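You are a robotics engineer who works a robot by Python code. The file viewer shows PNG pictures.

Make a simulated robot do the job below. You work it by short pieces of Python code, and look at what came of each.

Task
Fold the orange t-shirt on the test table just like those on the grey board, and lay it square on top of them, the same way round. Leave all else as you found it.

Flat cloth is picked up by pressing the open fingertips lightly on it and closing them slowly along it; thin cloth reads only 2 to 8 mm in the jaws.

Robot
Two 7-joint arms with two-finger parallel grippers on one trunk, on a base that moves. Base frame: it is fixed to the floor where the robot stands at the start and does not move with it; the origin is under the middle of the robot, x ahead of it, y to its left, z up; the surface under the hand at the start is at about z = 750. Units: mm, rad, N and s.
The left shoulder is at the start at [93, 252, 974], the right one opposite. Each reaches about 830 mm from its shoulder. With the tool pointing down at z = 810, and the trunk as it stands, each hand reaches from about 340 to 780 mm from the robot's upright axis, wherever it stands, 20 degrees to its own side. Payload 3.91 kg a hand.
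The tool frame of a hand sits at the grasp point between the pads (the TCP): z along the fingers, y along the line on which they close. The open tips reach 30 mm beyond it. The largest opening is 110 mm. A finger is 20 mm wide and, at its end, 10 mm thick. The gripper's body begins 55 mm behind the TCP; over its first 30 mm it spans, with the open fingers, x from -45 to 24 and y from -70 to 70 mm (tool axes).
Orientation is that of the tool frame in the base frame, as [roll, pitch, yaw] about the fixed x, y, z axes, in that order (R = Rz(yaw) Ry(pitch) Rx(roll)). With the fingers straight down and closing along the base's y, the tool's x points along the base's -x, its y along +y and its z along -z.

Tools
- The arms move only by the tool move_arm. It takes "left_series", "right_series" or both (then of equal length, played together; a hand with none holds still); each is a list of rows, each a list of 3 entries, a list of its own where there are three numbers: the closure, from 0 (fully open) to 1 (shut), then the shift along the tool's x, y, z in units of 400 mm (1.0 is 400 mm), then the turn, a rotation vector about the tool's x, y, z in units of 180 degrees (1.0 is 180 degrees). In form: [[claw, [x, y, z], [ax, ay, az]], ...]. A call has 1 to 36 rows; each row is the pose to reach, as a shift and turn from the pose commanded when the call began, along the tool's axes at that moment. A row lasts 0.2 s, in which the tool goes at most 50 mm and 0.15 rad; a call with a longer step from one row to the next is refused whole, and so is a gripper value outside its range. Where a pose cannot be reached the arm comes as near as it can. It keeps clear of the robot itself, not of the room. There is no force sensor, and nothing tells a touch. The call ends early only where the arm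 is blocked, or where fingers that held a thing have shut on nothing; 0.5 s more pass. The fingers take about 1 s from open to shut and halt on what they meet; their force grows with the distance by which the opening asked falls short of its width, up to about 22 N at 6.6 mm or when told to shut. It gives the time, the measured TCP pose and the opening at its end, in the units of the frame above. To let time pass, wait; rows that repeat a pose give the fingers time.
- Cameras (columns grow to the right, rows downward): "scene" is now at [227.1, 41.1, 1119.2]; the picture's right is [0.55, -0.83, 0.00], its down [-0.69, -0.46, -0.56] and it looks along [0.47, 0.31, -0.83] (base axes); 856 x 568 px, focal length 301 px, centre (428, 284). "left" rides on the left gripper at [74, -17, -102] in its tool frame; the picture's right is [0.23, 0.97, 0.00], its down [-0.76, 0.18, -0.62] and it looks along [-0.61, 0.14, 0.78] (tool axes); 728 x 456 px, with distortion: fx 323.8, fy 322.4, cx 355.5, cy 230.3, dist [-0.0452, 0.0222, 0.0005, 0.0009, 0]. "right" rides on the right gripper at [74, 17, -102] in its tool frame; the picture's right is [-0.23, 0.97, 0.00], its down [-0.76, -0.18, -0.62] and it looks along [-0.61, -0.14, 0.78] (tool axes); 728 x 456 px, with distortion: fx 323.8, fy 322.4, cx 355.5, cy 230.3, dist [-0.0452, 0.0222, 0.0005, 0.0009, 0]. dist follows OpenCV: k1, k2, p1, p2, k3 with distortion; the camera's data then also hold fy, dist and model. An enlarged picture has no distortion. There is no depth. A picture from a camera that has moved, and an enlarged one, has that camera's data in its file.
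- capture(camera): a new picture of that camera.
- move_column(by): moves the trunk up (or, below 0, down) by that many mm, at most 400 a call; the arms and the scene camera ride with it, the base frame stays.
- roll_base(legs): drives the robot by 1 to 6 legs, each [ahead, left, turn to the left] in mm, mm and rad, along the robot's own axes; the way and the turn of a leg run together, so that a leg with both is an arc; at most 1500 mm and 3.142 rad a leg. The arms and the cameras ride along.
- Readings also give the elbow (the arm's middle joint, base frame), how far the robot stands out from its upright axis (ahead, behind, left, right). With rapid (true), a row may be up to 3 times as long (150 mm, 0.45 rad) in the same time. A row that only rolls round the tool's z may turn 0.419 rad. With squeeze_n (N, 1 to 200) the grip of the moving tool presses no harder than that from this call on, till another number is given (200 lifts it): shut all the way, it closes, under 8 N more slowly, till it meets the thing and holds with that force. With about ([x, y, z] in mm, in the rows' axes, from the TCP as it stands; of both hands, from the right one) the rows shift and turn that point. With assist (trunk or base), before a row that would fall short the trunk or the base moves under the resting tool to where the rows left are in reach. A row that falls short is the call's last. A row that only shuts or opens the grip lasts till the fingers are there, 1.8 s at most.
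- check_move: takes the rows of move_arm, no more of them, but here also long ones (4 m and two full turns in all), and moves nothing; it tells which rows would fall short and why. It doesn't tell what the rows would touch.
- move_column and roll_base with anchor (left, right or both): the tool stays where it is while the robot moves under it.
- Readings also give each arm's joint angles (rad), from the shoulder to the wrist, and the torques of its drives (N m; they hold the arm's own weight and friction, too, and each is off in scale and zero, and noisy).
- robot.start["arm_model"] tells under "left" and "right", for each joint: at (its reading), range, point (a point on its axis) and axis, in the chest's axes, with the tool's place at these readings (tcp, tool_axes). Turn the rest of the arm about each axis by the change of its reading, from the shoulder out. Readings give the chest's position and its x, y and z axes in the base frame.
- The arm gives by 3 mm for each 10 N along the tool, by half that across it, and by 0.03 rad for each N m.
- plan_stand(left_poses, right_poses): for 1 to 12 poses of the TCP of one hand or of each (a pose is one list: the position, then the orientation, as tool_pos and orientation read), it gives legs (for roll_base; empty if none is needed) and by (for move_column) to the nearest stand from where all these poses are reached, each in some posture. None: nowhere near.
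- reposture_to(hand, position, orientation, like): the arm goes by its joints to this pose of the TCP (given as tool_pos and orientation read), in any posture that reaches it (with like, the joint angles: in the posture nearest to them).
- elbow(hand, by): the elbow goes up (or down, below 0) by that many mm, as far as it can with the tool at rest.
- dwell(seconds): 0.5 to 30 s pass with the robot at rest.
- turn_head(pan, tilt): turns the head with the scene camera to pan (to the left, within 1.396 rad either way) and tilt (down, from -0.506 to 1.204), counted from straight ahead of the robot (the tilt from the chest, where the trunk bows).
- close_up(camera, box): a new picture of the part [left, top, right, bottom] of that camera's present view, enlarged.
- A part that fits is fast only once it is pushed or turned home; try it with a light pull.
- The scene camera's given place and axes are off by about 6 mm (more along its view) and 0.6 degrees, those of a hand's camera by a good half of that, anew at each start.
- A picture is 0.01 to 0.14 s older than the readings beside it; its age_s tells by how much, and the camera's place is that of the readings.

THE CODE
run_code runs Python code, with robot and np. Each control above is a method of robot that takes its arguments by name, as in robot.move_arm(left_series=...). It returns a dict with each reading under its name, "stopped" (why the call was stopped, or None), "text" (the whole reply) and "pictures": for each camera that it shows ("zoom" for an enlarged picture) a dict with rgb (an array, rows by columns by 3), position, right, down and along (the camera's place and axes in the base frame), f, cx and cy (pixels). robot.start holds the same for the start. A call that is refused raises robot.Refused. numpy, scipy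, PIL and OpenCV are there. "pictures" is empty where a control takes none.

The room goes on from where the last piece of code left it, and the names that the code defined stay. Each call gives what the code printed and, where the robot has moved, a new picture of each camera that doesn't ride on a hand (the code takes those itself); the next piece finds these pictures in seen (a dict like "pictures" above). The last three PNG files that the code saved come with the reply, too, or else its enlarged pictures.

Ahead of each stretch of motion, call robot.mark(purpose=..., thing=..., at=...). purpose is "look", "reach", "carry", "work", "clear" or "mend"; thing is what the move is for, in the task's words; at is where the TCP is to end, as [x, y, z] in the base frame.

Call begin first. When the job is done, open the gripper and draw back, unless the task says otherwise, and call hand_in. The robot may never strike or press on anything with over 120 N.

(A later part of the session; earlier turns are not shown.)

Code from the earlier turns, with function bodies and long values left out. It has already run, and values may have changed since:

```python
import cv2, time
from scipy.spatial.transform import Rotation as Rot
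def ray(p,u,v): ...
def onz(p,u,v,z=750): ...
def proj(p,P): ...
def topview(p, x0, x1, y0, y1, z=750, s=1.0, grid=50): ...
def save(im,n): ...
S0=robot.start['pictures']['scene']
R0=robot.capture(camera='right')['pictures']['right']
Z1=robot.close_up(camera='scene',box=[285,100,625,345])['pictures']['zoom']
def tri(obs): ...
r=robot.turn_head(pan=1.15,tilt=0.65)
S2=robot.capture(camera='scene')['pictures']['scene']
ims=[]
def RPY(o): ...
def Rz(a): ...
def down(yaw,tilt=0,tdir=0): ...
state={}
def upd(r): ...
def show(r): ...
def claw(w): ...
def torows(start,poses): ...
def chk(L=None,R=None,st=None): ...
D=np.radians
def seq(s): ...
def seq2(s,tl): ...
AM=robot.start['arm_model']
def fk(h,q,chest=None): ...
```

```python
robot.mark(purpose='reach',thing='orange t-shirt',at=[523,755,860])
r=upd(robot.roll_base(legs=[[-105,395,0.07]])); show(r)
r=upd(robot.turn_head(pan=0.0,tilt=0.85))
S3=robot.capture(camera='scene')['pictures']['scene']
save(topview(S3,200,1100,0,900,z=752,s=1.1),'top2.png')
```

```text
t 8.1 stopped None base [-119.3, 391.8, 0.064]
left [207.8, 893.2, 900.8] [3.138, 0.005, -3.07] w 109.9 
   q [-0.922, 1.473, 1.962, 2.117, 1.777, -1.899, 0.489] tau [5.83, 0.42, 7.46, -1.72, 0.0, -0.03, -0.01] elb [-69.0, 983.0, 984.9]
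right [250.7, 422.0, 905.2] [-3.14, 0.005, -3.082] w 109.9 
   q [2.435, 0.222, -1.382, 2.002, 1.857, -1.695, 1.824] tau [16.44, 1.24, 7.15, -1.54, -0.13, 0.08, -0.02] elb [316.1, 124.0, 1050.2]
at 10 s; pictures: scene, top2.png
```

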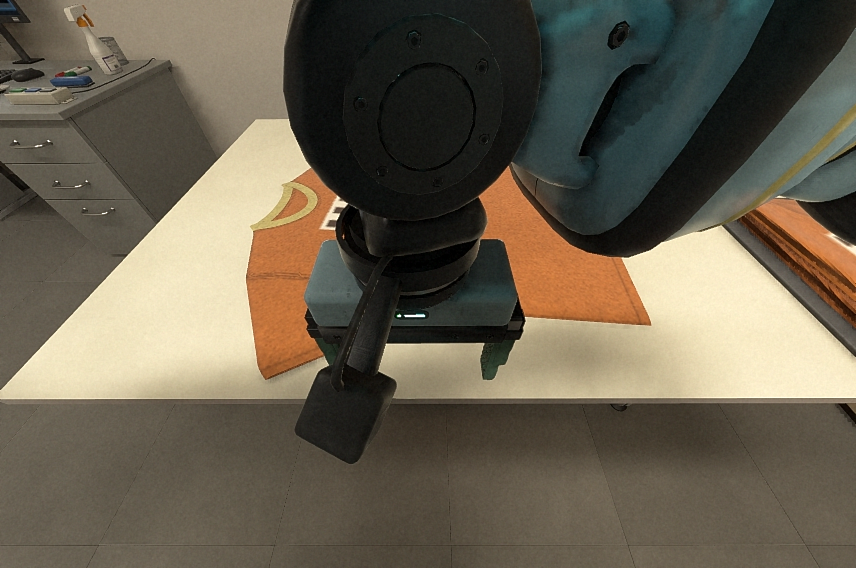

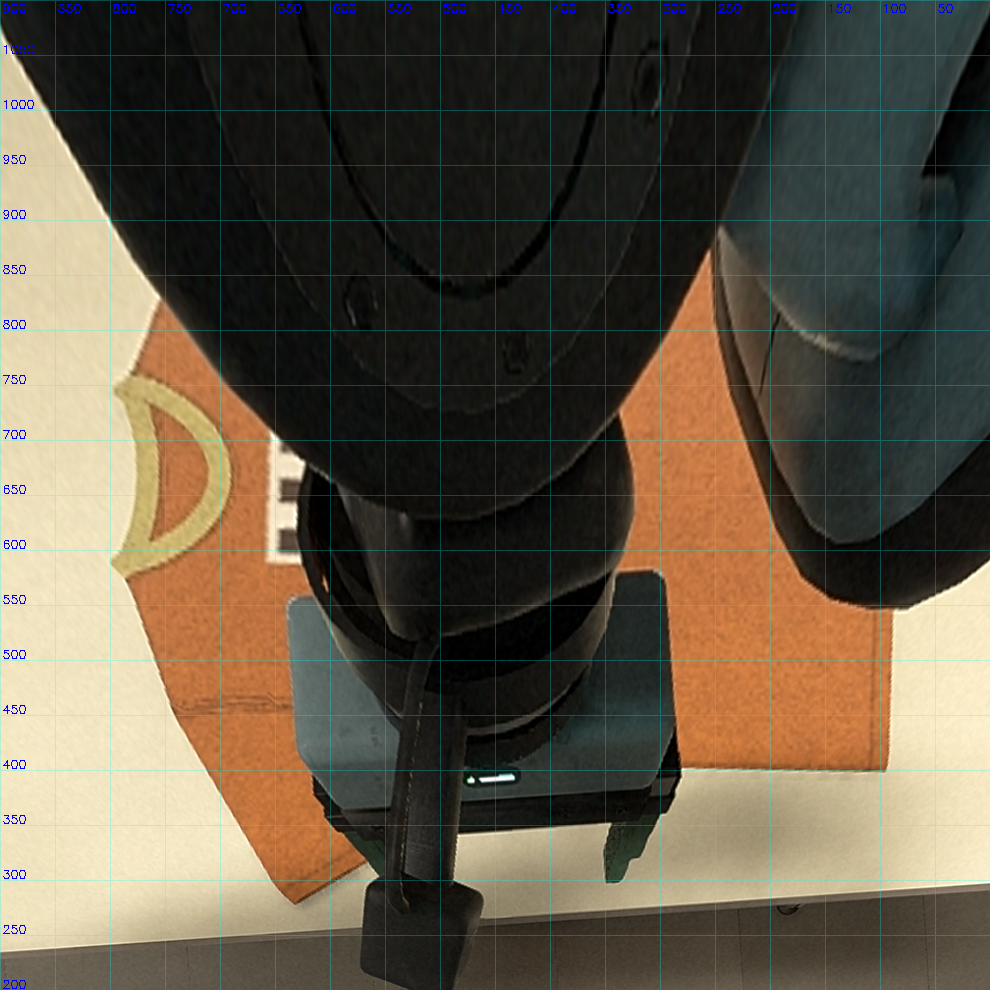

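```python
from scipy.optimize import least_squares
def ik(h,p,R,q0,chest=None,wq=0.3):
    lo,hi=np.array(AM[h]['range']).T; Rm=R.as_matrix(); q0=np.clip(q0,lo+.01,hi-.01)
    def f(q):
        P,A,_=fk(h,q,chest)
        return np.r_[P-p,200*Rot.from_matrix(A@Rm.T).as_rotvec(),wq*(q-q0)]
    s=least_squares(f,q0,bounds=(lo,hi)); e=f(s.x)
    return s.x,np.linalg.norm(e[:6])
np.set_printoptions(precision=2,suppress=True,linewidth=160)
print(state['r']['chest position'],state['r']['chest axes'])
a=D(-1.5)
preL=(np.array([525,750,850.]),down(D(90)+a)); preR=(np.array([507,113,850.]),down(D(-90)+a))
for h,(p,R) in (('left',preL),('right',preR)):
    for q0 in ([2.0,0.4,-1.0,1.2,1.0,-1.7,0],[1.6,0.6,-0.5,1.2,0.5,-1.7,0],[2.0,0.4,1.0,1.2,-1.0,-1.7,0],[1.6,0.6,0.5,1.2,-0.5,-1.7,0],state['r'][h+'_joint angles']):
        q,e=ik(h,p,R,np.array(q0,float)); print(h,q,round(e,1),fk(h,q)[2][3])
```

```text
[-41.4, 397.9, 985.5] [[0.7951, 0.0528, -0.6042], [-0.0663, 0.9978, 0.0], [0.6028, 0.04, 0.7969]]
left [ 2.08  0.57 -1.04  1.08  1.23 -1.91 -1.24] 0.0 [240.68 826.22 947.2 ]
left [ 1.99  0.51 -0.81  1.08  1.05 -2.01 -1.29] 0.0 [245.92 812.09 923.73]
left [ 1.99  0.51 -0.81  1.08  1.05 -2.01 -1.29] 0.0 [245.92 812.09 923.73]
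left [ 1.99  0.51 -0.81  1.08  1.05 -2.01 -1.29] 0.0 [245.92 812.09 923.73]
left [-0.89  2.52  1.74  1.08  1.51 -1.75 -1.2 ] 0.0 [233.82 838.09 987.92]
right [ 1.98  0.74 -0.98  1.44  1.32 -1.97 -0.88] 0.0 [263.76 -40.47 928.01]
right [ 1.94  0.72 -0.9   1.44  1.27 -2.01 -0.89] 0.0 [265.37 -35.41 918.13]
right [ 2.   -0.4   0.99  1.35 -1.25 -2.01 -2.3 ] 16.9 [295.52 275.07 920.6 ]
right [ 1.94  0.72 -0.9   1.44  1.27 -2.01 -0.89] 0.0 [265.37 -35.41 918.13]
right [ 2.31  0.82 -1.51  1.44  1.62 -1.7  -0.85] 0.0 [253.54 -58.07 997.95]
at 10 s; pictures: none, as the robot has not moved
```

```python
from scipy.interpolate import PchipInterpolator
from scipy.spatial.transform import Slerp
cmd={}; wid={'left':110.,'right':110.}
def sync(*hs):
    for h in (hs or ('left','right')): cmd[h]=state[h]
sync()
def path(start,w0,wps,ts,s):
    "smooth path through waypoints (p,R,w) at knots ts (0..1), sampled at s"
    P=np.array([start[0]]+[np.array(w[0],float) for w in wps]); Rs=Rot.concatenate([start[1]]+[w[1] for w in wps]); W=[w0]+[w[2] for w in wps]
    p=PchipInterpolator(ts,P)(s) if len(ts)>2 else P[0]+np.outer(s,P[1]-P[0])
    R=Slerp(ts,Rs)(np.clip(s,0,1)); w=np.interp(s,ts,W)
    return [(p[i],R[i],w[i]) for i in range(len(s))]
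def plan(L=None,R=None,v=40.,wv=0.12,n=None,ease=True):
    H={h:w for h,w in (('left',L),('right',R)) if w}
    k=len(next(iter(H.values()))); seg=np.zeros(k)
    for h,w in H.items():
        prev=cmd[h]
        for i,x in enumerate(w):
            seg[i]=max(seg[i],np.linalg.norm(np.array(x[0])-prev[0])/v,(prev[1].inv()*x[1]).magnitude()/wv,1e-3); prev=(np.array(x[0],float),x[1])
    ts=np.r_[0,np.cumsum(seg)]/seg.sum(); ts[-1]=1
    n=n or max(2,int(np.ceil(seg.sum()))+(2 if ease else 0))
    while True:
        vel=np.ones(n)
        if ease and n>=4:
            m=min(3,n//2)
            for i in range(m): vel[i]=vel[-1-i]=(i+1)/(m+1)
        s=np.cumsum(vel)/vel.sum(); s[-1]=1
        out={h:path(cmd[h],wid[h],w,ts,s) for h,w in H.items()}
        ok=True
        for h,o in out.items():
            prev=cmd[h]
            for x in o:
                if np.linalg.norm(x[0]-prev[0])>min(49,v*1.2) or (prev[1].inv()*x[1]).magnitude()>0.147: ok=False
                prev=x
        if ok: return out
        n+=1
def run(out,**kw):
    n=len(next(iter(out.values())))
    for i in range(0,n,36):
        k={h+'_series':torows(cmd[h],o[i:i+36]) for h,o in out.items()}
        r=upd(robot.move_arm(**k,**kw))
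        for h,o in out.items():
            x=o[i:i+36][-1]; cmd[h]=(x[0],x[1]); wid[h]=x[2]
        if r['stopped']:
            print('STOPPED',r['text']); sync(*out.keys()); break
    for h in out: print(h,'err',state[h][0]-cmd[h][0],round((state[h][1].inv()*cmd[h][1]).magnitude(),3))
    return r
def check(out):
    n=len(next(iter(out.values()))); idx=np.unique(np.linspace(0,n-1,min(n,36)).round().astype(int))
    t=robot.check_move(**{h+'_series':torows(cmd[h],[o[i] for i in idx]) for h,o in out.items()})['text']
    print(n,'rows:',t)
def cap(c,name=None):
    p=robot.capture(camera=c)['pictures'][c]
    if name: save(p['rgb'],name)
    return p
robot.mark(purpose='reach',thing='orange t-shirt: shoulder and hem on the near fold line',at=[525,750,850])
r=upd(robot.reposture_to(hand='left',position=preL[0].tolist(),orientation=preL[1].as_euler('xyz').tolist(),like=[2.3,0.65,-1.5,1.08,1.55,-1.75,-1.2])); show(r); sync()
o=plan(R=[(preR[0],preR[1],40)]); check(o)
r=run(o); show(r)
S4=cap('scene'); L4=cap('left','left.png'); R4=cap('right','right.png')
save(topview(S4,200,1100,0,900,z=752,s=1.1),'top2.png')
```

```text
t 14.6 stopped stopped (left hand): the arm was blocked; the commanded pose is now the measured one base [-119.6, 392.3, 0.066]
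left [370.4, 868.4, 818.9] [-2.316, 0.282, -2.814] w 109.9 
   q [0.92, 1.051, 0.138, 1.658, 1.78, -1.504, 0.286] tau [8.65, 11.73, 6.18, 2.53, 0.69, 0.78, -0.13] elb [9.1, 946.1, 826.0]
right [249.8, 423.3, 905.5] [-3.14, 0.005, -3.08] w 109.9 
   q [2.435, 0.222, -1.386, 2.002, 1.855, -1.691, 1.824] tau [17.08, 0.87, 7.16, -1.97, -0.07, -0.03, 0.04] elb [316.1, 125.1, 1050.1]
15 rows: every row is in reach
right err [0.1 0.4 0.7] 0.002
t 18.1 stopped None base [-119.7, 392.3, 0.066]
left [370.4, 868.6, 818.9] [-2.311, 0.285, -2.814] w 109.6 
   q [0.918, 1.049, 0.14, 1.656, 1.782, -1.503, 0.283] tau [8.68, 11.97, 5.89, 2.76, 0.52, 0.69, -0.06] elb [9.1, 946.1, 826.0]
right [507.1, 113.4, 850.7] [3.14, 0.0, -1.597] w 41.6 
   q [2.229, 0.812, -1.386, 1.436, 1.552, -1.765, -0.853] tau [20.48, 0.71, 7.96, 0.76, -0.23, 0.06, -0.01] elb [256.0, -55.8, 983.0]
at 18 s; pictures: scene, left.png, right.png, top2.png
```

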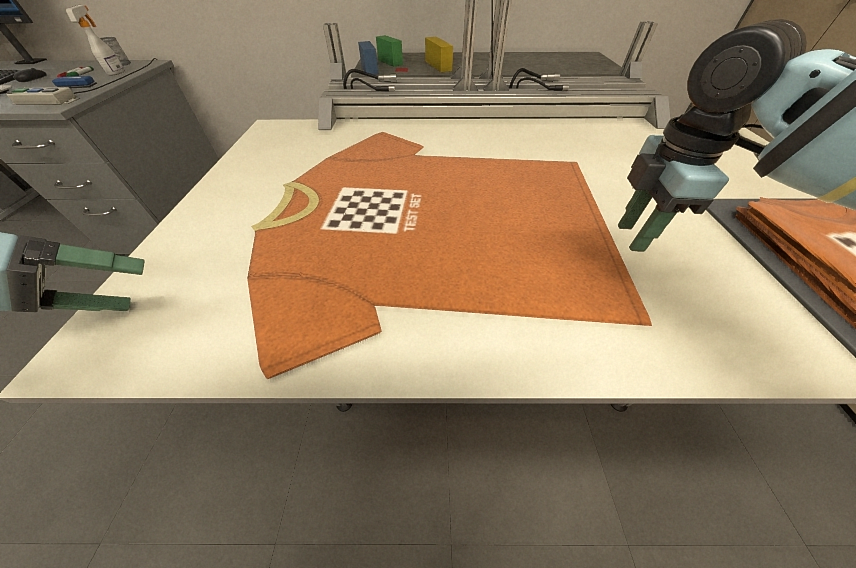

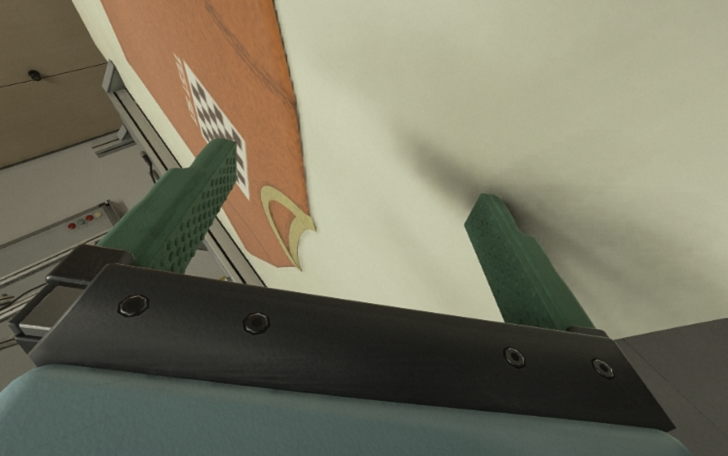

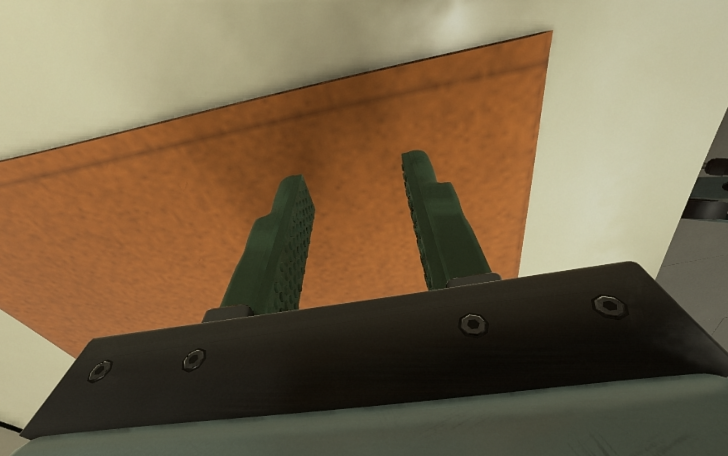

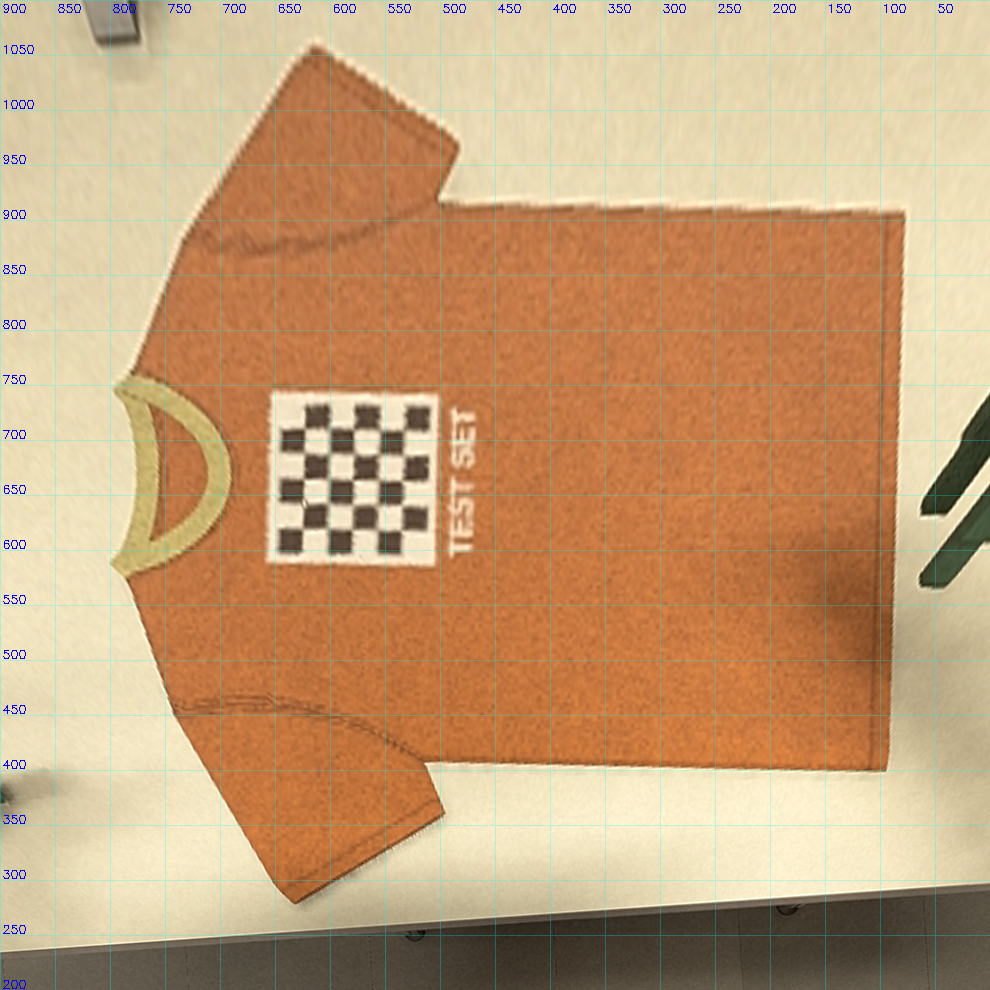

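```python
p,R=state['left']
for sy in (-1,1):
    print([ (p+R.apply([sx,sy*yy,30]))[2].round(1) for sx in (-10,10) for yy in (55,65)])
sync('left')
Rm=Slerp([0,1],Rot.concatenate([R,preL[1]]))
o=plan(L=[(p+[5,-3,45],Rm(0.05),100),(np.array([450,815,885.]),Rm(0.6),60),(preL[0],preL[1],40)]); check(o)
q=np.array(state['r']['left_joint angles'])
for x in o['left']:
    q,e=ik('left',x[0],x[1],q); low=min((x[0]+x[1].apply([sx,sy*(x[2]/2+10),30]))[2] for sx in (-10,10) for sy in (-1,1))
    print(q,round(e,1),fk('left',q)[2][3],round(low))
```

```text
[np.float64(841.3), np.float64(848.4), np.float64(835.6), np.float64(842.7)]
[np.float64(763.3), np.float64(756.2), np.float64(757.7), np.float64(750.6)]
19 rows: every row is in reach
[ 0.96  1.06  0.12  1.65  1.79 -1.53  0.28] 0.0 [ 14.28 947.39 831.95] 764
[ 1.06  1.08  0.07  1.64  1.81 -1.58  0.29] 0.0 [ 26.52 950.16 843.73] 790
[ 1.17  1.07  0.01  1.61  1.8  -1.64  0.24] 0.0 [ 41.25 949.14 850.3 ] 804
[ 1.28  1.04 -0.08  1.56  1.77 -1.72  0.15] 0.0 [ 61.05 944.93 855.48] 812
[ 1.39  1.01 -0.15  1.52  1.73 -1.79  0.06] 0.0 [ 80.91 939.25 860.83] 819
[ 1.48  0.97 -0.22  1.47  1.69 -1.86 -0.04] 0.0 [100.2  932.47 866.74] 825
[ 1.57  0.93 -0.28  1.43  1.65 -1.92 -0.14] 0.0 [118.53 924.84 873.31] 831
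[ 1.64  0.89 -0.35  1.38  1.6  -1.97 -0.24] 0.0 [135.68 916.56 880.43] 835
[ 1.71  0.86 -0.41  1.34  1.55 -2.01 -0.35] 0.0 [151.34 908.06 888.26] 839
[ 1.79  0.84 -0.52  1.3   1.53 -2.01 -0.46] 0.0 [162.35 903.63 901.86] 842
[ 1.87  0.82 -0.62  1.27  1.51 -2.01 -0.56] 0.0 [173.45 897.48 914.09] 845
[ 1.92  0.79 -0.71  1.23  1.48 -2.01 -0.67] 0.0 [184.59 889.57 924.21] 846
[ 1.97  0.75 -0.77  1.2   1.44 -2.01 -0.78] 0.0 [195.99 879.51 930.96] 845
[ 2.    0.71 -0.83  1.17  1.39 -2.   -0.89] 0.0 [207.1  868.13 935.46] 842
[ 2.02  0.66 -0.88  1.14  1.33 -1.99 -0.99] 0.0 [217.51 856.15 938.99] 837
[ 2.04  0.62 -0.93  1.12  1.28 -1.97 -1.1 ] 0.0 [227.31 843.51 941.63] 831
[ 2.05  0.59 -0.97  1.09  1.24 -1.95 -1.17] 0.0 [234.26 833.61 943.15] 826
[ 2.06  0.56 -0.99  1.08  1.22 -1.93 -1.22] 0.0 [238.7  826.81 943.98] 822
[ 2.06  0.55 -1.    1.07  1.2  -1.92 -1.25] 0.0 [240.87 823.35 944.35] 820
at 18 s; pictures: scene
```

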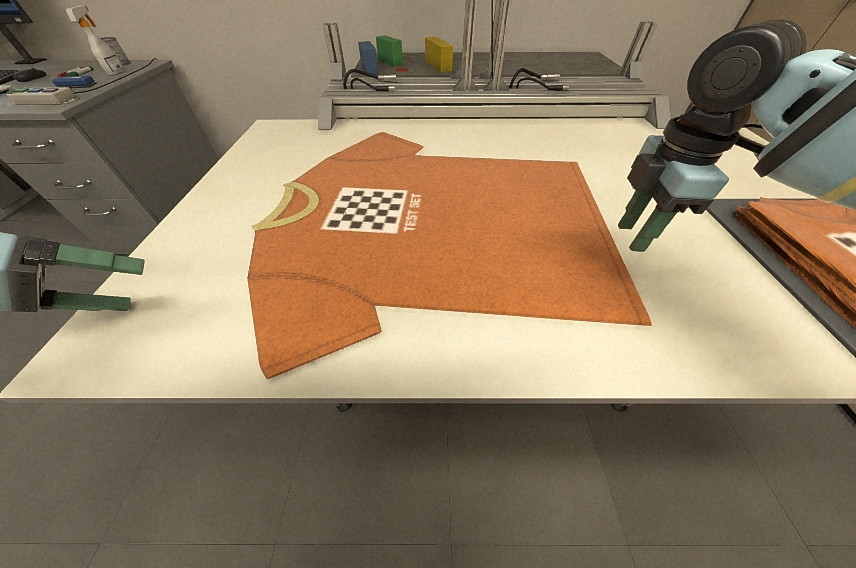

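```python
robot.mark(purpose='mend',thing='left hand off the table, on to the shoulder of the orange t-shirt',at=preL[0].tolist())
r=run(o); show(r)
L4=cap('left'); R4=cap('right')
save(np.hstack([topview(L4,380,700,620,860,z=753,s=2.5,grid=20),topview(R4,380,700,20,260,z=753,s=2.5,grid=20)]),'top2.png'); save(L4['rgb'],'left.png')
```

```text
left err [ 0.3  0.2 -1.4] 0.011
t 22.3 stopped None base [-118.6, 393.6, 0.068]
left [525.3, 750.2, 848.6] [-3.14, 0.009, 1.55] w 40.8 
   q [2.159, 0.593, -1.216, 1.07, 1.377, -1.824, -1.218] tau [20.09, 0.56, 6.81, 1.22, -0.02, 0.12, 0.03] elb [237.1, 832.8, 967.0]
right [506.7, 112.9, 850.3] [-3.141, -0.002, -1.599] w 41.6 
   q [2.229, 0.815, -1.386, 1.44, 1.552, -1.763, -0.852] tau [20.56, -0.2, 7.59, 0.82, -0.11, 0.01, 0.0] elb [255.0, -56.1, 981.9]
at 22 s; pictures: scene, top2.png, left.png
```

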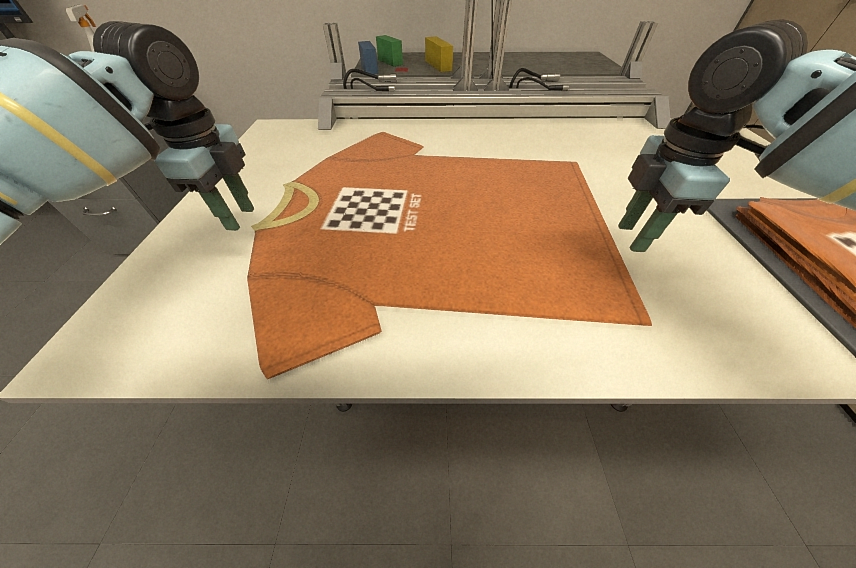

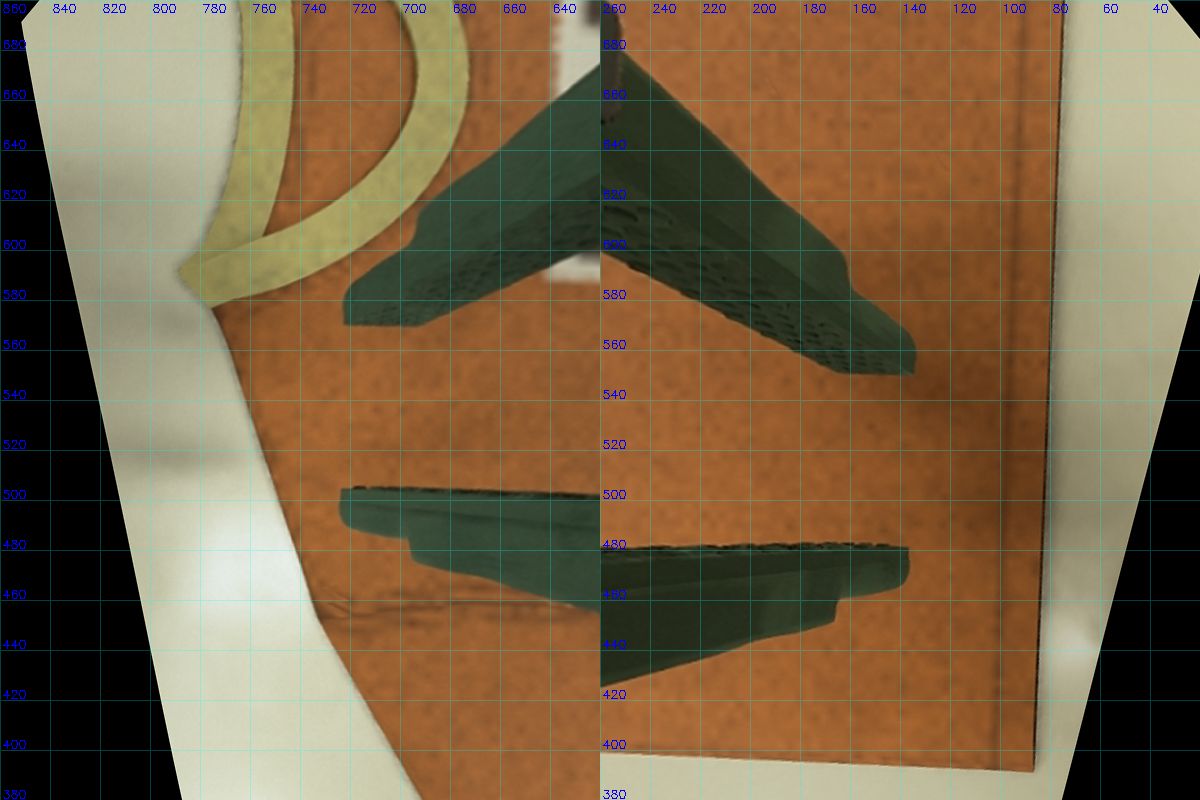

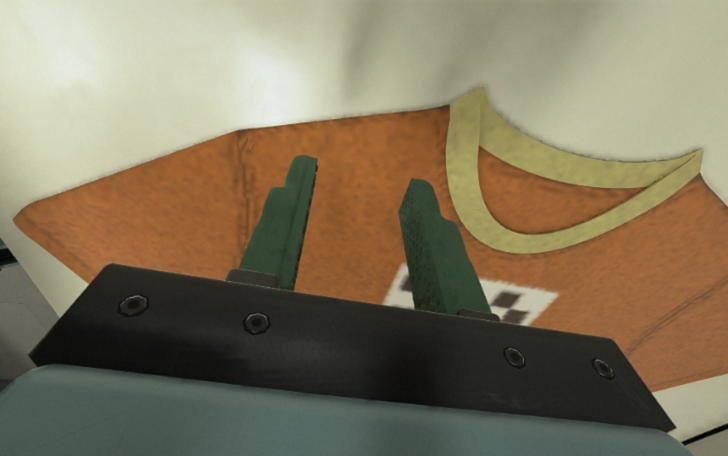

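```python
gL=np.array([527,738,780.]); gR=np.array([501,103,780.])
robot.mark(purpose='reach',thing='orange t-shirt: shoulder and hem on the near fold line',at=gL.tolist())
o=plan(L=[(gL+[0,0,20],preL[1],40),(gL,preL[1],40)],R=[(gR+[0,0,20],preR[1],40),(gR,preR[1],40)],v=18)
r=run(o); show(r)
L5=cap('left','left.png'); R5=cap('right','right.png')
```

```text
left err [ 0.  -0.3  4.1] 0.013
right err [-0.6 -0.1  0.7] 0.003
t 24.1 stopped None base [-118.6, 393.5, 0.068]
left [527.0, 737.7, 784.1] [3.135, 0.011, 1.543] w 38.1 
   q [2.056, 0.593, -1.248, 1.103, 1.353, -1.703, -1.196] tau [14.85, 0.69, 4.38, 0.2, 0.1, -0.1, -0.04] elb [234.0, 833.0, 937.1]
right [500.4, 102.9, 780.7] [-3.14, -0.002, -1.595] w 38.9 
   q [2.098, 0.86, -1.401, 1.489, 1.485, -1.642, -0.859] tau [19.05, 1.52, 6.93, 1.16, -0.08, -0.15, -0.04] elb [245.1, -67.8, 951.2]
at 24 s; pictures: scene, left.png, right.png
```

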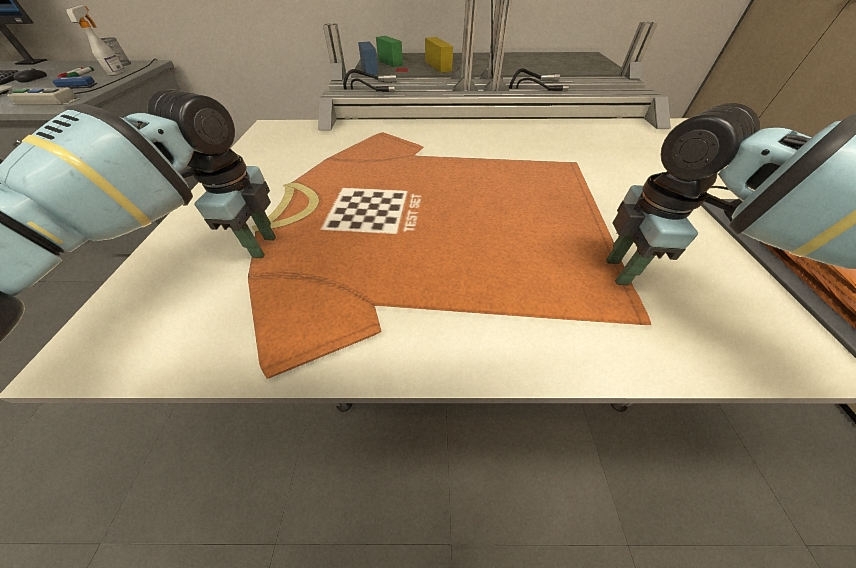

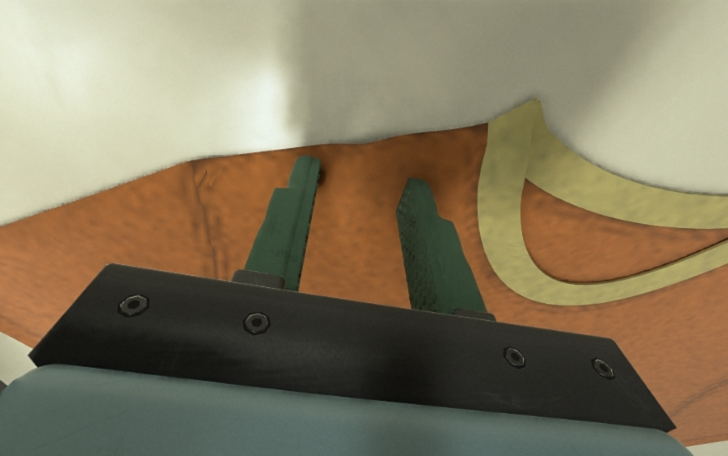

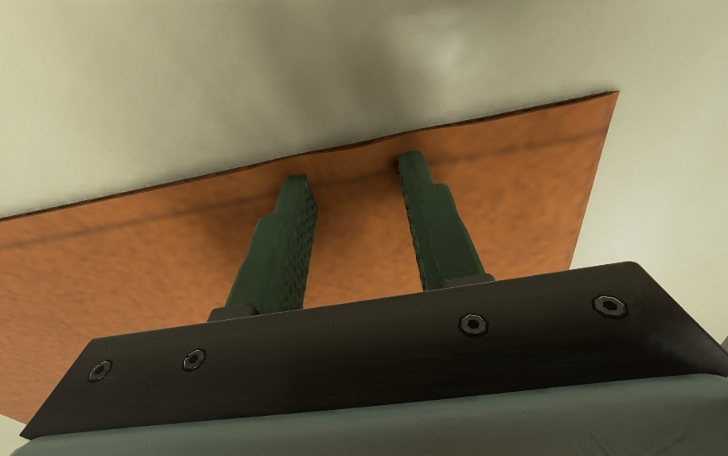

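```python
def pinch(dz,n=8):
    out={}
    for h,d in dz.items():
        p,R=cmd[h]; out[h]=[(p+[0,0,d*min(1,(i+1)/2)],R,wid[h]*max(0,1-(i+1)/n)) for i in range(n+2)]
    return run(out)
r=pinch({'left':1.5,'right':-1.5}); show(r)
L5=cap('left','left.png'); R5=cap('right','right.png')
Z=robot.close_up(camera='right',box=[270,90,450,230])['pictures']['zoom']; save(Z['rgb'],'z1.png')
```

```text
left err [ 0.3 -0.7  3. ] 0.012
right err [-0.4  0.2  1.9] 0.006
t 32.5 stopped None base [-118.6, 393.5, 0.068]
left [527.3, 737.3, 784.5] [3.14, 0.011, 1.539] w 5.4 
   q [2.058, 0.588, -1.248, 1.094, 1.353, -1.709, -1.201] tau [16.67, 1.59, 5.21, 0.17, -0.21, -0.01, -0.01] elb [235.1, 830.9, 937.0]
right [500.6, 103.2, 780.4] [-3.136, 0.0, -1.595] w 4.6 
   q [2.096, 0.862, -1.4, 1.492, 1.482, -1.639, -0.857] tau [17.68, 0.94, 6.33, 0.69, -0.08, -0.12, 0.01] elb [244.8, -69.0, 951.1]
at 33 s; pictures: scene, left.png, right.png, z1.png
```

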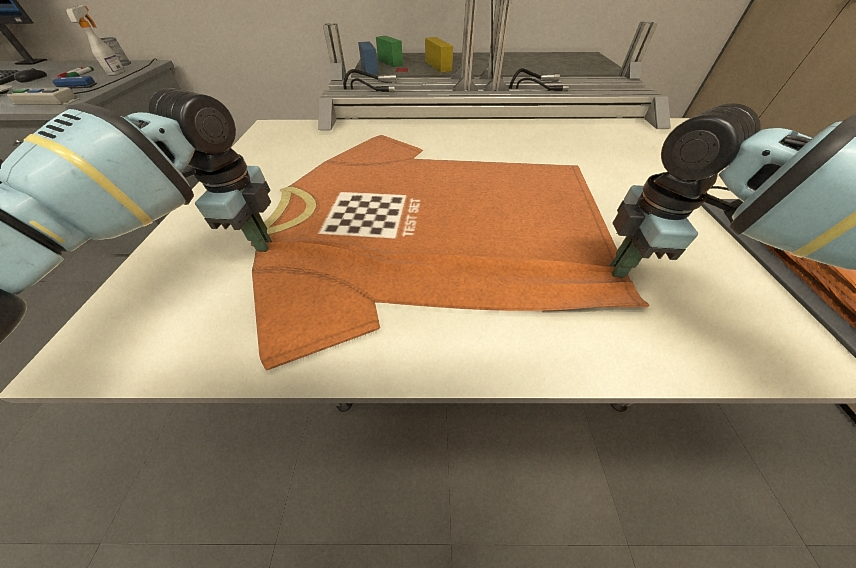

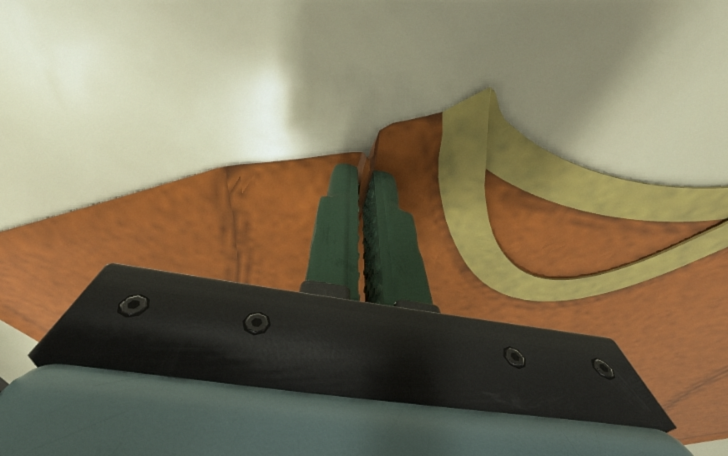

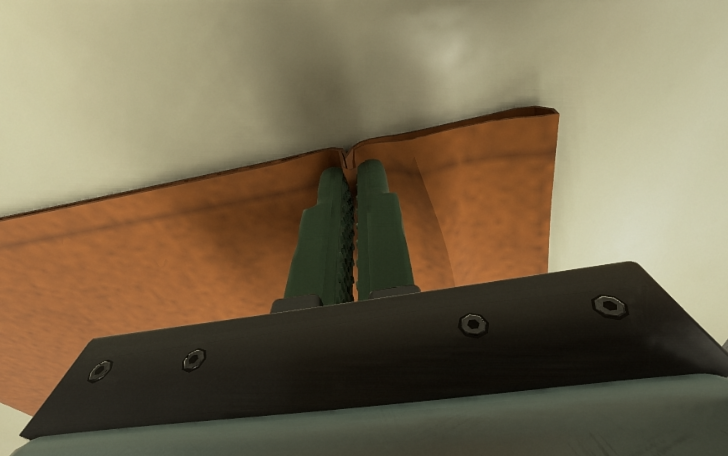

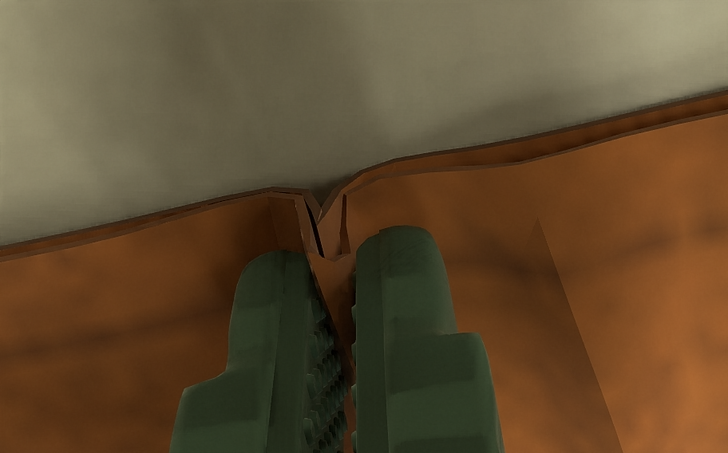

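```python
TA=0.070; U=np.array([np.cos(TA),np.sin(TA),0]); V=np.array([-np.sin(TA),np.cos(TA),0]); E0=np.array([268.,440,0])
def T(u,v,z): return E0+U*u+V*v+np.array([0,0,z])
def uv_(p): d=np.array(p)-E0; return np.array([d@U,d@V,p[2]])
print(uv_(cmd['left'][0]),uv_(cmd['right'][0]),uv_(np.r_[state['base'][:2],0]),np.linalg.norm(cmd['left'][0]-cmd['right'][0]))
def pair(u,v,z,ang,tilt,half=318.5,w=0):
    "two hands on a line; ang = heading across the line"
    c=T(u,v,z); d=np.array([-np.sin(ang),np.cos(ang),0])
    return (c+d*half+[0,0,2],down(D(90)+ang,D(tilt),ang),w),(c-d*half-[0,0,2],down(D(-90)+ang,D(tilt),ang),w)
robot.mark(purpose='work',thing='orange t-shirt: lift it to turn it over',at=pair(245,-37,960,-0.02,8)[0][0].tolist())
ps=[pair(245,-37,830,-0.035,0),pair(245,-37,960,-0.02,8)]
o=plan(L=[p[0] for p in ps],R=[p[1] for p in ps],v=25); check(o)
r=run(o); show(r)
L5=cap('left','left.png'); R5=cap('right','right.png')
```

```text
[279.21 279.16 781.5 ] [ 208.86 -352.47  778.5 ] [-388.91  -19.35    0.  ] 635.5391412021764
10 rows: every row is in reach
left err [ 0.64  0.94 -1.5 ] 0.011
right err [-0.32  0.51  0.7 ] 0.004
t 35.0 stopped None base [-118.6, 393.5, 0.068]
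left [522.0, 739.6, 960.5] [3.007, 0.009, 1.553] w 5.1 
   q [2.377, 0.609, -1.262, 1.119, 1.461, -1.859, -1.155] tau [19.95, 0.06, 7.36, 0.12, -0.24, 0.11, -0.05] elb [229.1, 837.0, 1027.0]
right [508.3, 102.3, 958.7] [-3.002, 0.0, -1.595] w 4.6 
   q [2.407, 0.822, -1.321, 1.433, 1.553, -1.864, -0.867] tau [19.27, -2.44, 7.19, -0.35, -0.45, 0.02, -0.05] elb [248.0, -59.0, 1026.0]
at 35 s; pictures: scene, left.png, right.png
```

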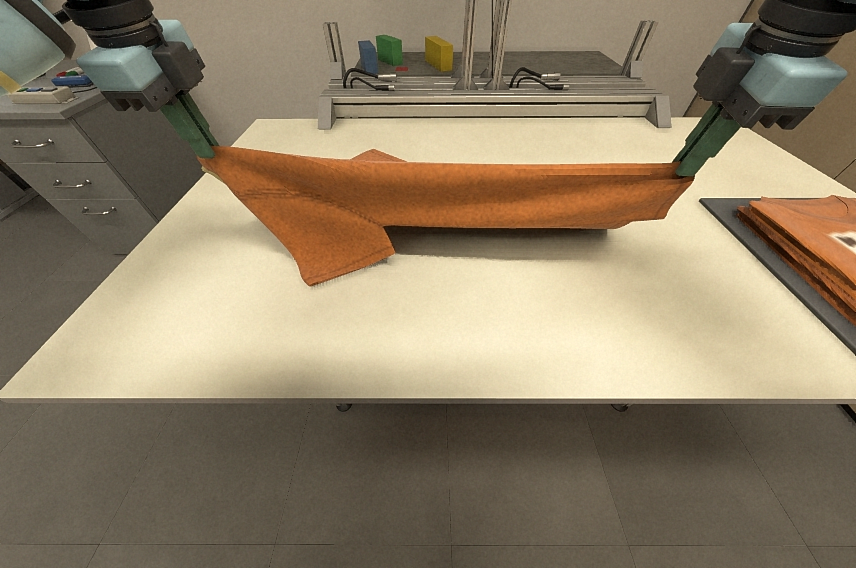

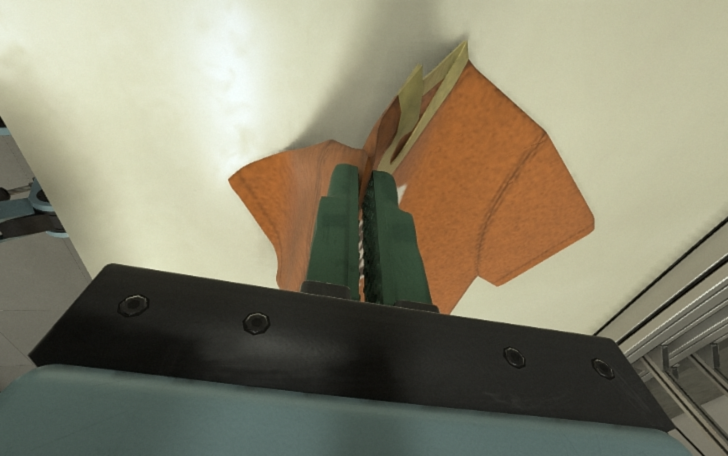

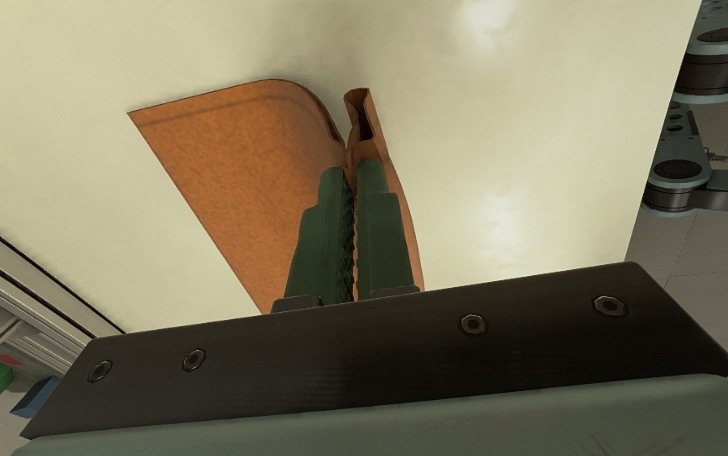

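```python
for t1,t2,t3 in ((25,45,60),(30,55,72),(30,60,85)):
    ps=[pair(200,-30,1120,0.02,t1),pair(70,-22,1270,0.06,t2),pair(-60,-20,1325,TA,t3)]
    o=plan(L=[p[0] for p in ps],R=[p[1] for p in ps],v=30); check(o)
ZK1=robot.close_up(camera='left',box=[0,130,160,280])['pictures']['zoom']
ZK2=robot.close_up(camera='right',box=[590,0,728,240])['pictures']['zoom']
save(np.hstack([ZK1['rgb'],ZK2['rgb']]),'z1.png')
```

```text
20 rows: left hand would fall short: row 14, 15, 16, 17, 18, 19, 20 (row 14: joint 1, 6 at its end (1 is at the shoulder); short by 9.0 mm and 0.017 rad; another posture of the arm reaches the last pose; with assist the robot looks for a place from which the rows are in reach)
right hand would fall short: row 14, 15, 16, 17, 18, 19, 20 (row 14: joint 1, 6 at its end (1 is at the shoulder); short by 17.0 mm and 0.035 rad; another posture of the arm reaches the last pose; with assist the robot looks for a place from which the rows are in reach)
20 rows: left hand would fall short: row 17, 18, 19, 20 (row 17: joint 1, 6 at its end (1 is at the shoulder); short by 12.0 mm and 0.017 rad; another posture of the arm reaches the last pose; with assist the robot looks for a place from which the rows are in reach)
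right hand would fall short: row 17, 18, 19, 20 (row 17: joint 1, 6 at its end (1 is at the shoulder); short by 12.0 mm and 0.017 rad; another posture of the arm reaches the last pose; with assist the robot looks for a place from which the rows are in reach)
20 rows: every row is in reach
at 36 s; pictures: scene, z1.png
```

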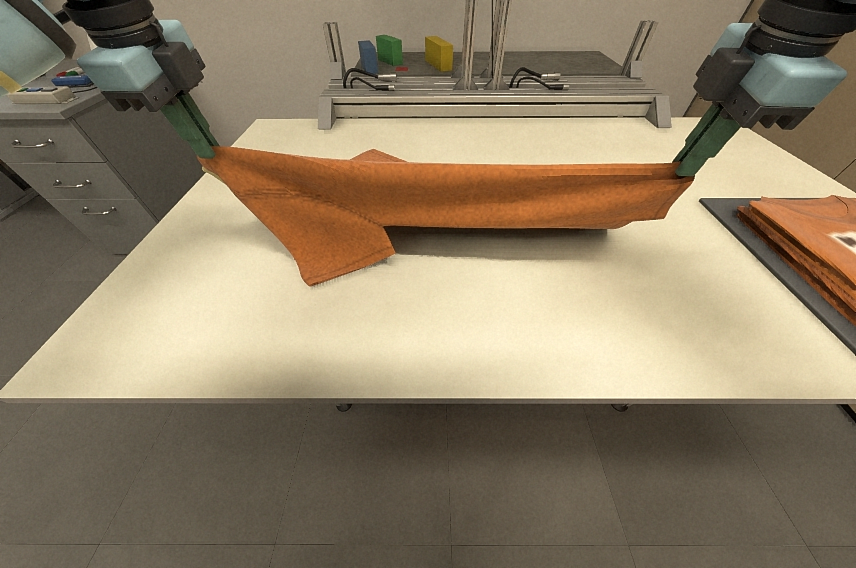

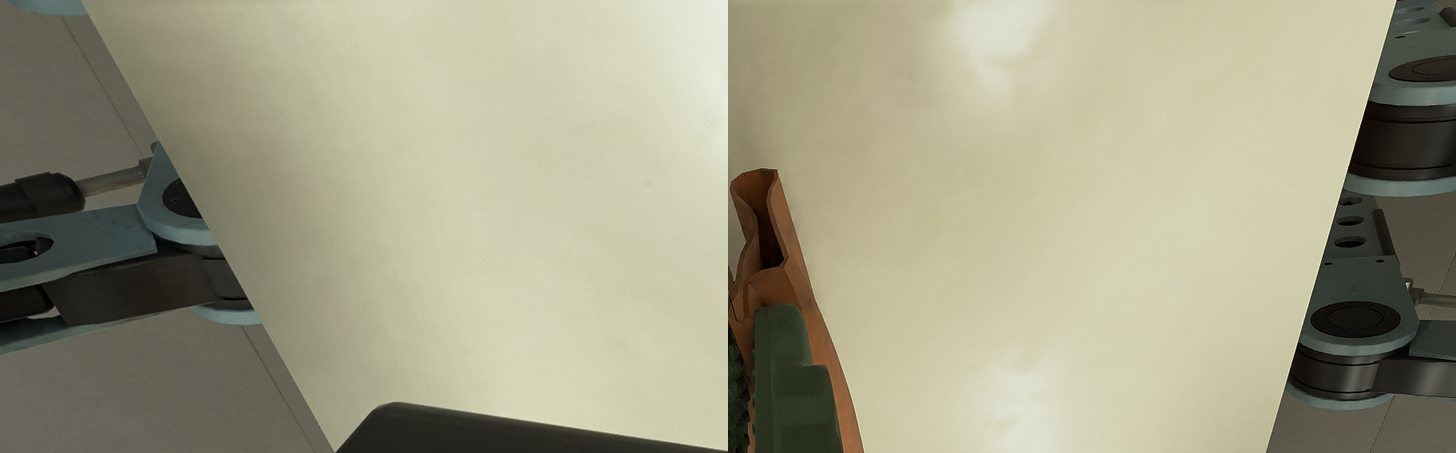

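```python
def onv(p,u,v,vv):
    d=ray(p,u,v); t=(vv-(p['position']-E0)@V)/(d@V); return uv_(p['position']+t*d)
for vv in (-19-60,-19-110,-19-180,-19-230): print(vv,'knee1',onv(ZK2,1357-728,318,vv),'knee2',onv(ZK2,1440-728,68,vv))
for vv in (-19+60,-19+110,-19+180): print(vv,'kneeL',onv(ZK1,200,195,vv))
robot.mark(purpose='work',thing='orange t-shirt: lift it to turn it over',at=ps[-1][0][0].tolist())
r=run(o); show(r)
L5=cap('left','left.png'); R5=cap('right','right.png')
```

```text
-79 knee1 [-134.76  -79.    590.2 ] knee2 [-450.66  -79.    123.76]
-129 knee1 [ -89.56 -129.    657.69] knee2 [-359.7 -129.   258.8]
-199 knee1 [ -26.27 -199.    752.17] knee2 [-232.37 -199.    447.86]
-249 knee1 [  18.93 -249.    819.66] knee2 [-141.42 -249.    582.9 ]
41 kneeL [-101.91   41.    620.34]
91 kneeL [-46.26  91.   689.49]
161 kneeL [ 31.65 161.   786.29]
left err [ 1.63  3.43 -0.8 ] 0.007
right err [-0.12 -0.33  0.2 ] 0.004
t 40.7 stopped None base [-118.6, 393.5, 0.068]
left [188.9, 737.0, 1326.2] [1.66, 0.007, 1.639] w 4.6 
   q [2.955, 1.004, -0.696, 2.073, 1.33, -1.923, -0.707] tau [5.31, -5.25, 1.9, -5.29, -0.99, 0.69, -0.02] elb [67.1, 929.0, 1122.1]
right [231.7, 97.8, 1323.2] [-1.656, -0.002, -1.503] w 4.1 
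   q [2.967, 1.011, -0.714, 2.089, 1.337, -1.918, -0.698] tau [6.47, -8.83, 1.19, -4.81, -1.44, 0.42, -0.02] elb [136.0, -114.0, 1122.9]
at 41 s; pictures: scene, left.png, right.png
```

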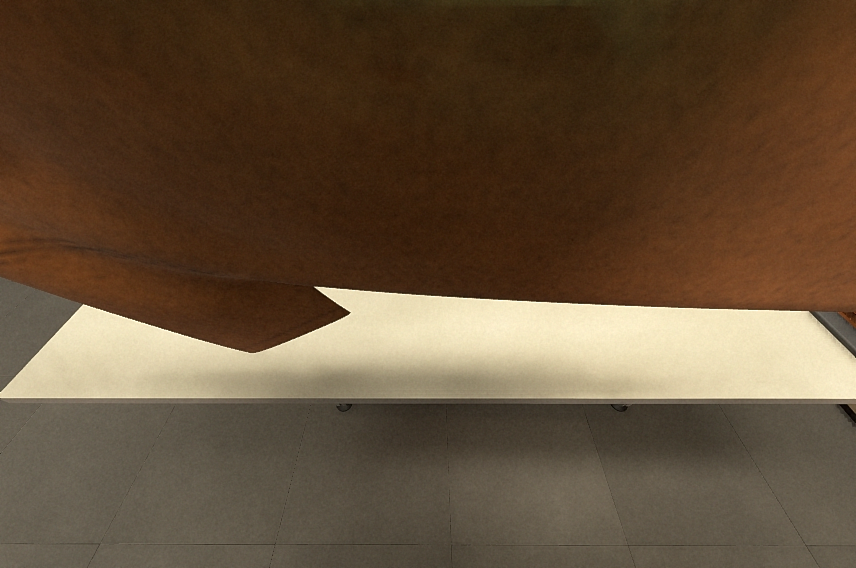

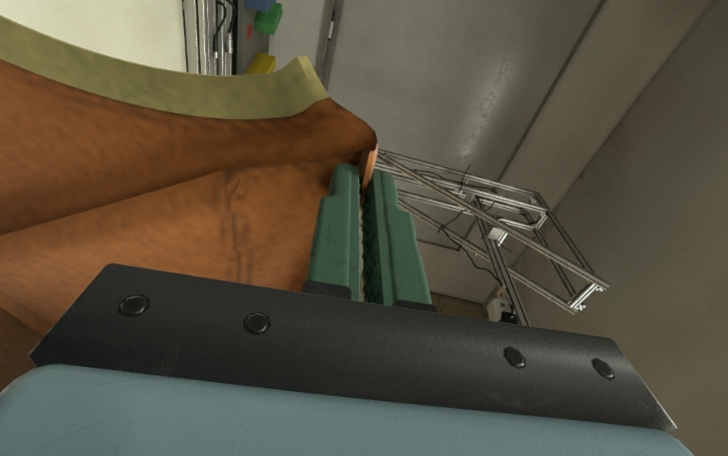

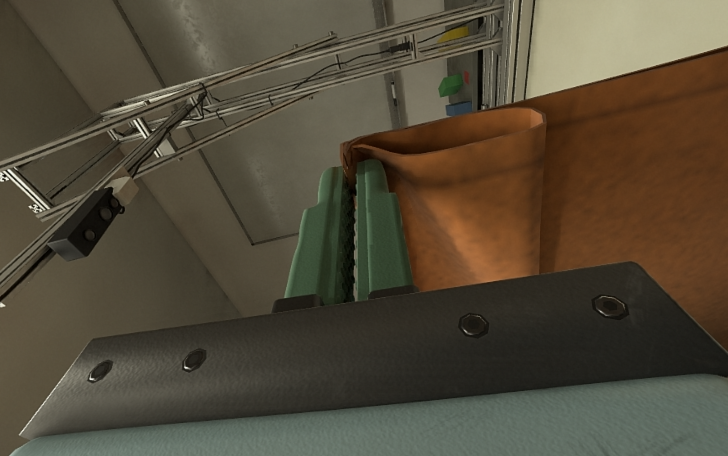

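```python
S5=cap('scene')
def onu(p,u,v,uu):
    d=ray(p,u,v); t=(uu-(p['position']-E0)@U)/(d@U); return uv_(p['position']+t*d)
for uu in (-50,-30,-10,10): print(uu,'tip',onu(S5,252,352,uu),'cuffb',onu(S5,350,313,uu),'armpit',onu(S5,314,287,uu),'seam',onu(S5,800,311,uu))
print('edge',uv_(onz(S5,252,398,750)),uv_(onz(S5,700,398,750)))
print('boom end',tri([(L5,600,288),(R5,5,175)]),tri([(L5,577,312),(R5,40,213)]))
print('box',tri([(L5,497,236),(R5,163,150)]))
for vv in (-150,0,150): print(onv(R5,80,225,vv))
for t in (20,25,30):
    ps=[pair(-55,-20,1215,TA,70),pair(90,-20,1090,TA,40),pair(280,-20,960,TA,20),pair(390,-20,800,TA,t)]
    o=plan(L=[p[0] for p in ps],R=[p[1] for p in ps],v=30); check(o)
```

```text
-50 tip [-50.    90.78 959.3 ] cuffb [ -50.     20.96 1001.12] armpit [ -50.     33.89 1022.05] seam [ -50.   -213.42 1002.95]
-30 tip [-30.   114.69 922.5 ] cuffb [-30.    29.8  973.35] armpit [-30.    45.52 998.78] seam [ -30.   -255.18  975.56]
-10 tip [-10.   138.59 885.69] cuffb [-10.    38.64 945.57] armpit [-10.    57.15 975.52] seam [ -10.   -296.94  948.18]
10 tip [ 10.   162.5  848.89] cuffb [ 10.    47.47 917.79] armpit [ 10.    68.78 952.26] seam [  10.  -338.7  920.8]
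edge [ -0.64 201.89 750.  ] [  -0.55 -362.82  750.  ]
boom end (array([ 926.32,  257.99, 2233.78]), array([10.05, 10.05])) (array([ 727.89,  291.32, 2018.61]), array([6.78, 6.78]))
box (array([ 981.1 ,  320.81, 1845.55]), array([6.51, 6.51]))
[ 411.1  -150.   1915.11]
[ 740.43   -0.   2259.51]
[1069.76  150.   2603.92]
27 rows: every row is in reach
27 rows: every row is in reach
27 rows: every row is in reach
at 43 s; pictures: scene
```

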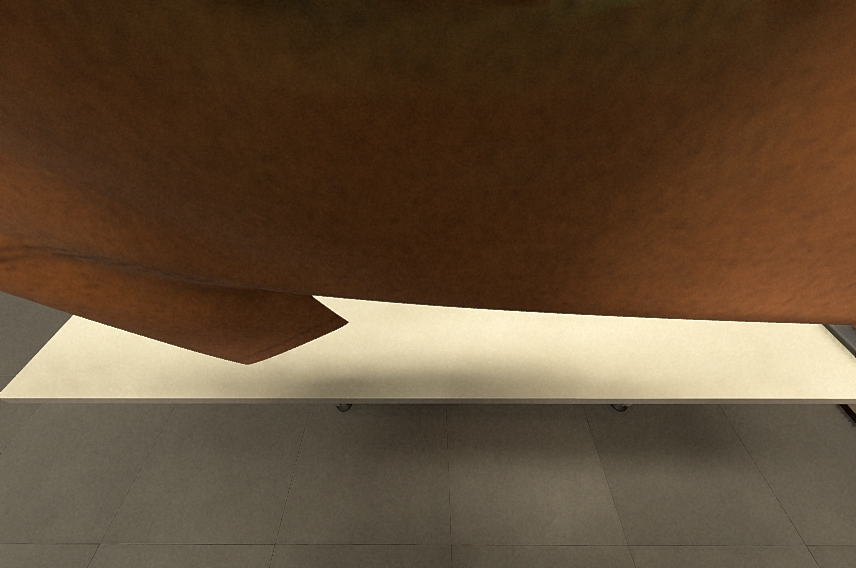

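```python
def omask(rgb):
    hsv=cv2.cvtColor(rgb,cv2.COLOR_RGB2HSV); return (hsv[...,1]>130)&(hsv[...,0]<22)&(hsv[...,2]>25)
for i in range(6):
    rr=robot.capture(camera='scene'); S5=rr['pictures']['scene']; m=omask(S5['rgb'])[:395,150:330]
    ys,xs=np.nonzero(m); y=ys.max(); x=xs[ys==y].mean()+150
    print(rr.get('clock'),x,y,onv(S5,x,y,190)); time.sleep(0.25)
```

```text
None 247.0 363 [ 18.56 190.   807.06]
None 247.0 363 [ 18.56 190.   807.06]
None 247.0 363 [ 18.56 190.   807.06]
None 247.0 363 [ 18.56 190.   807.06]
None 247.0 363 [ 18.56 190.   807.06]
None 247.0 363 [ 18.56 190.   807.06]
at 43 s; pictures: none, as the robot has not moved
```

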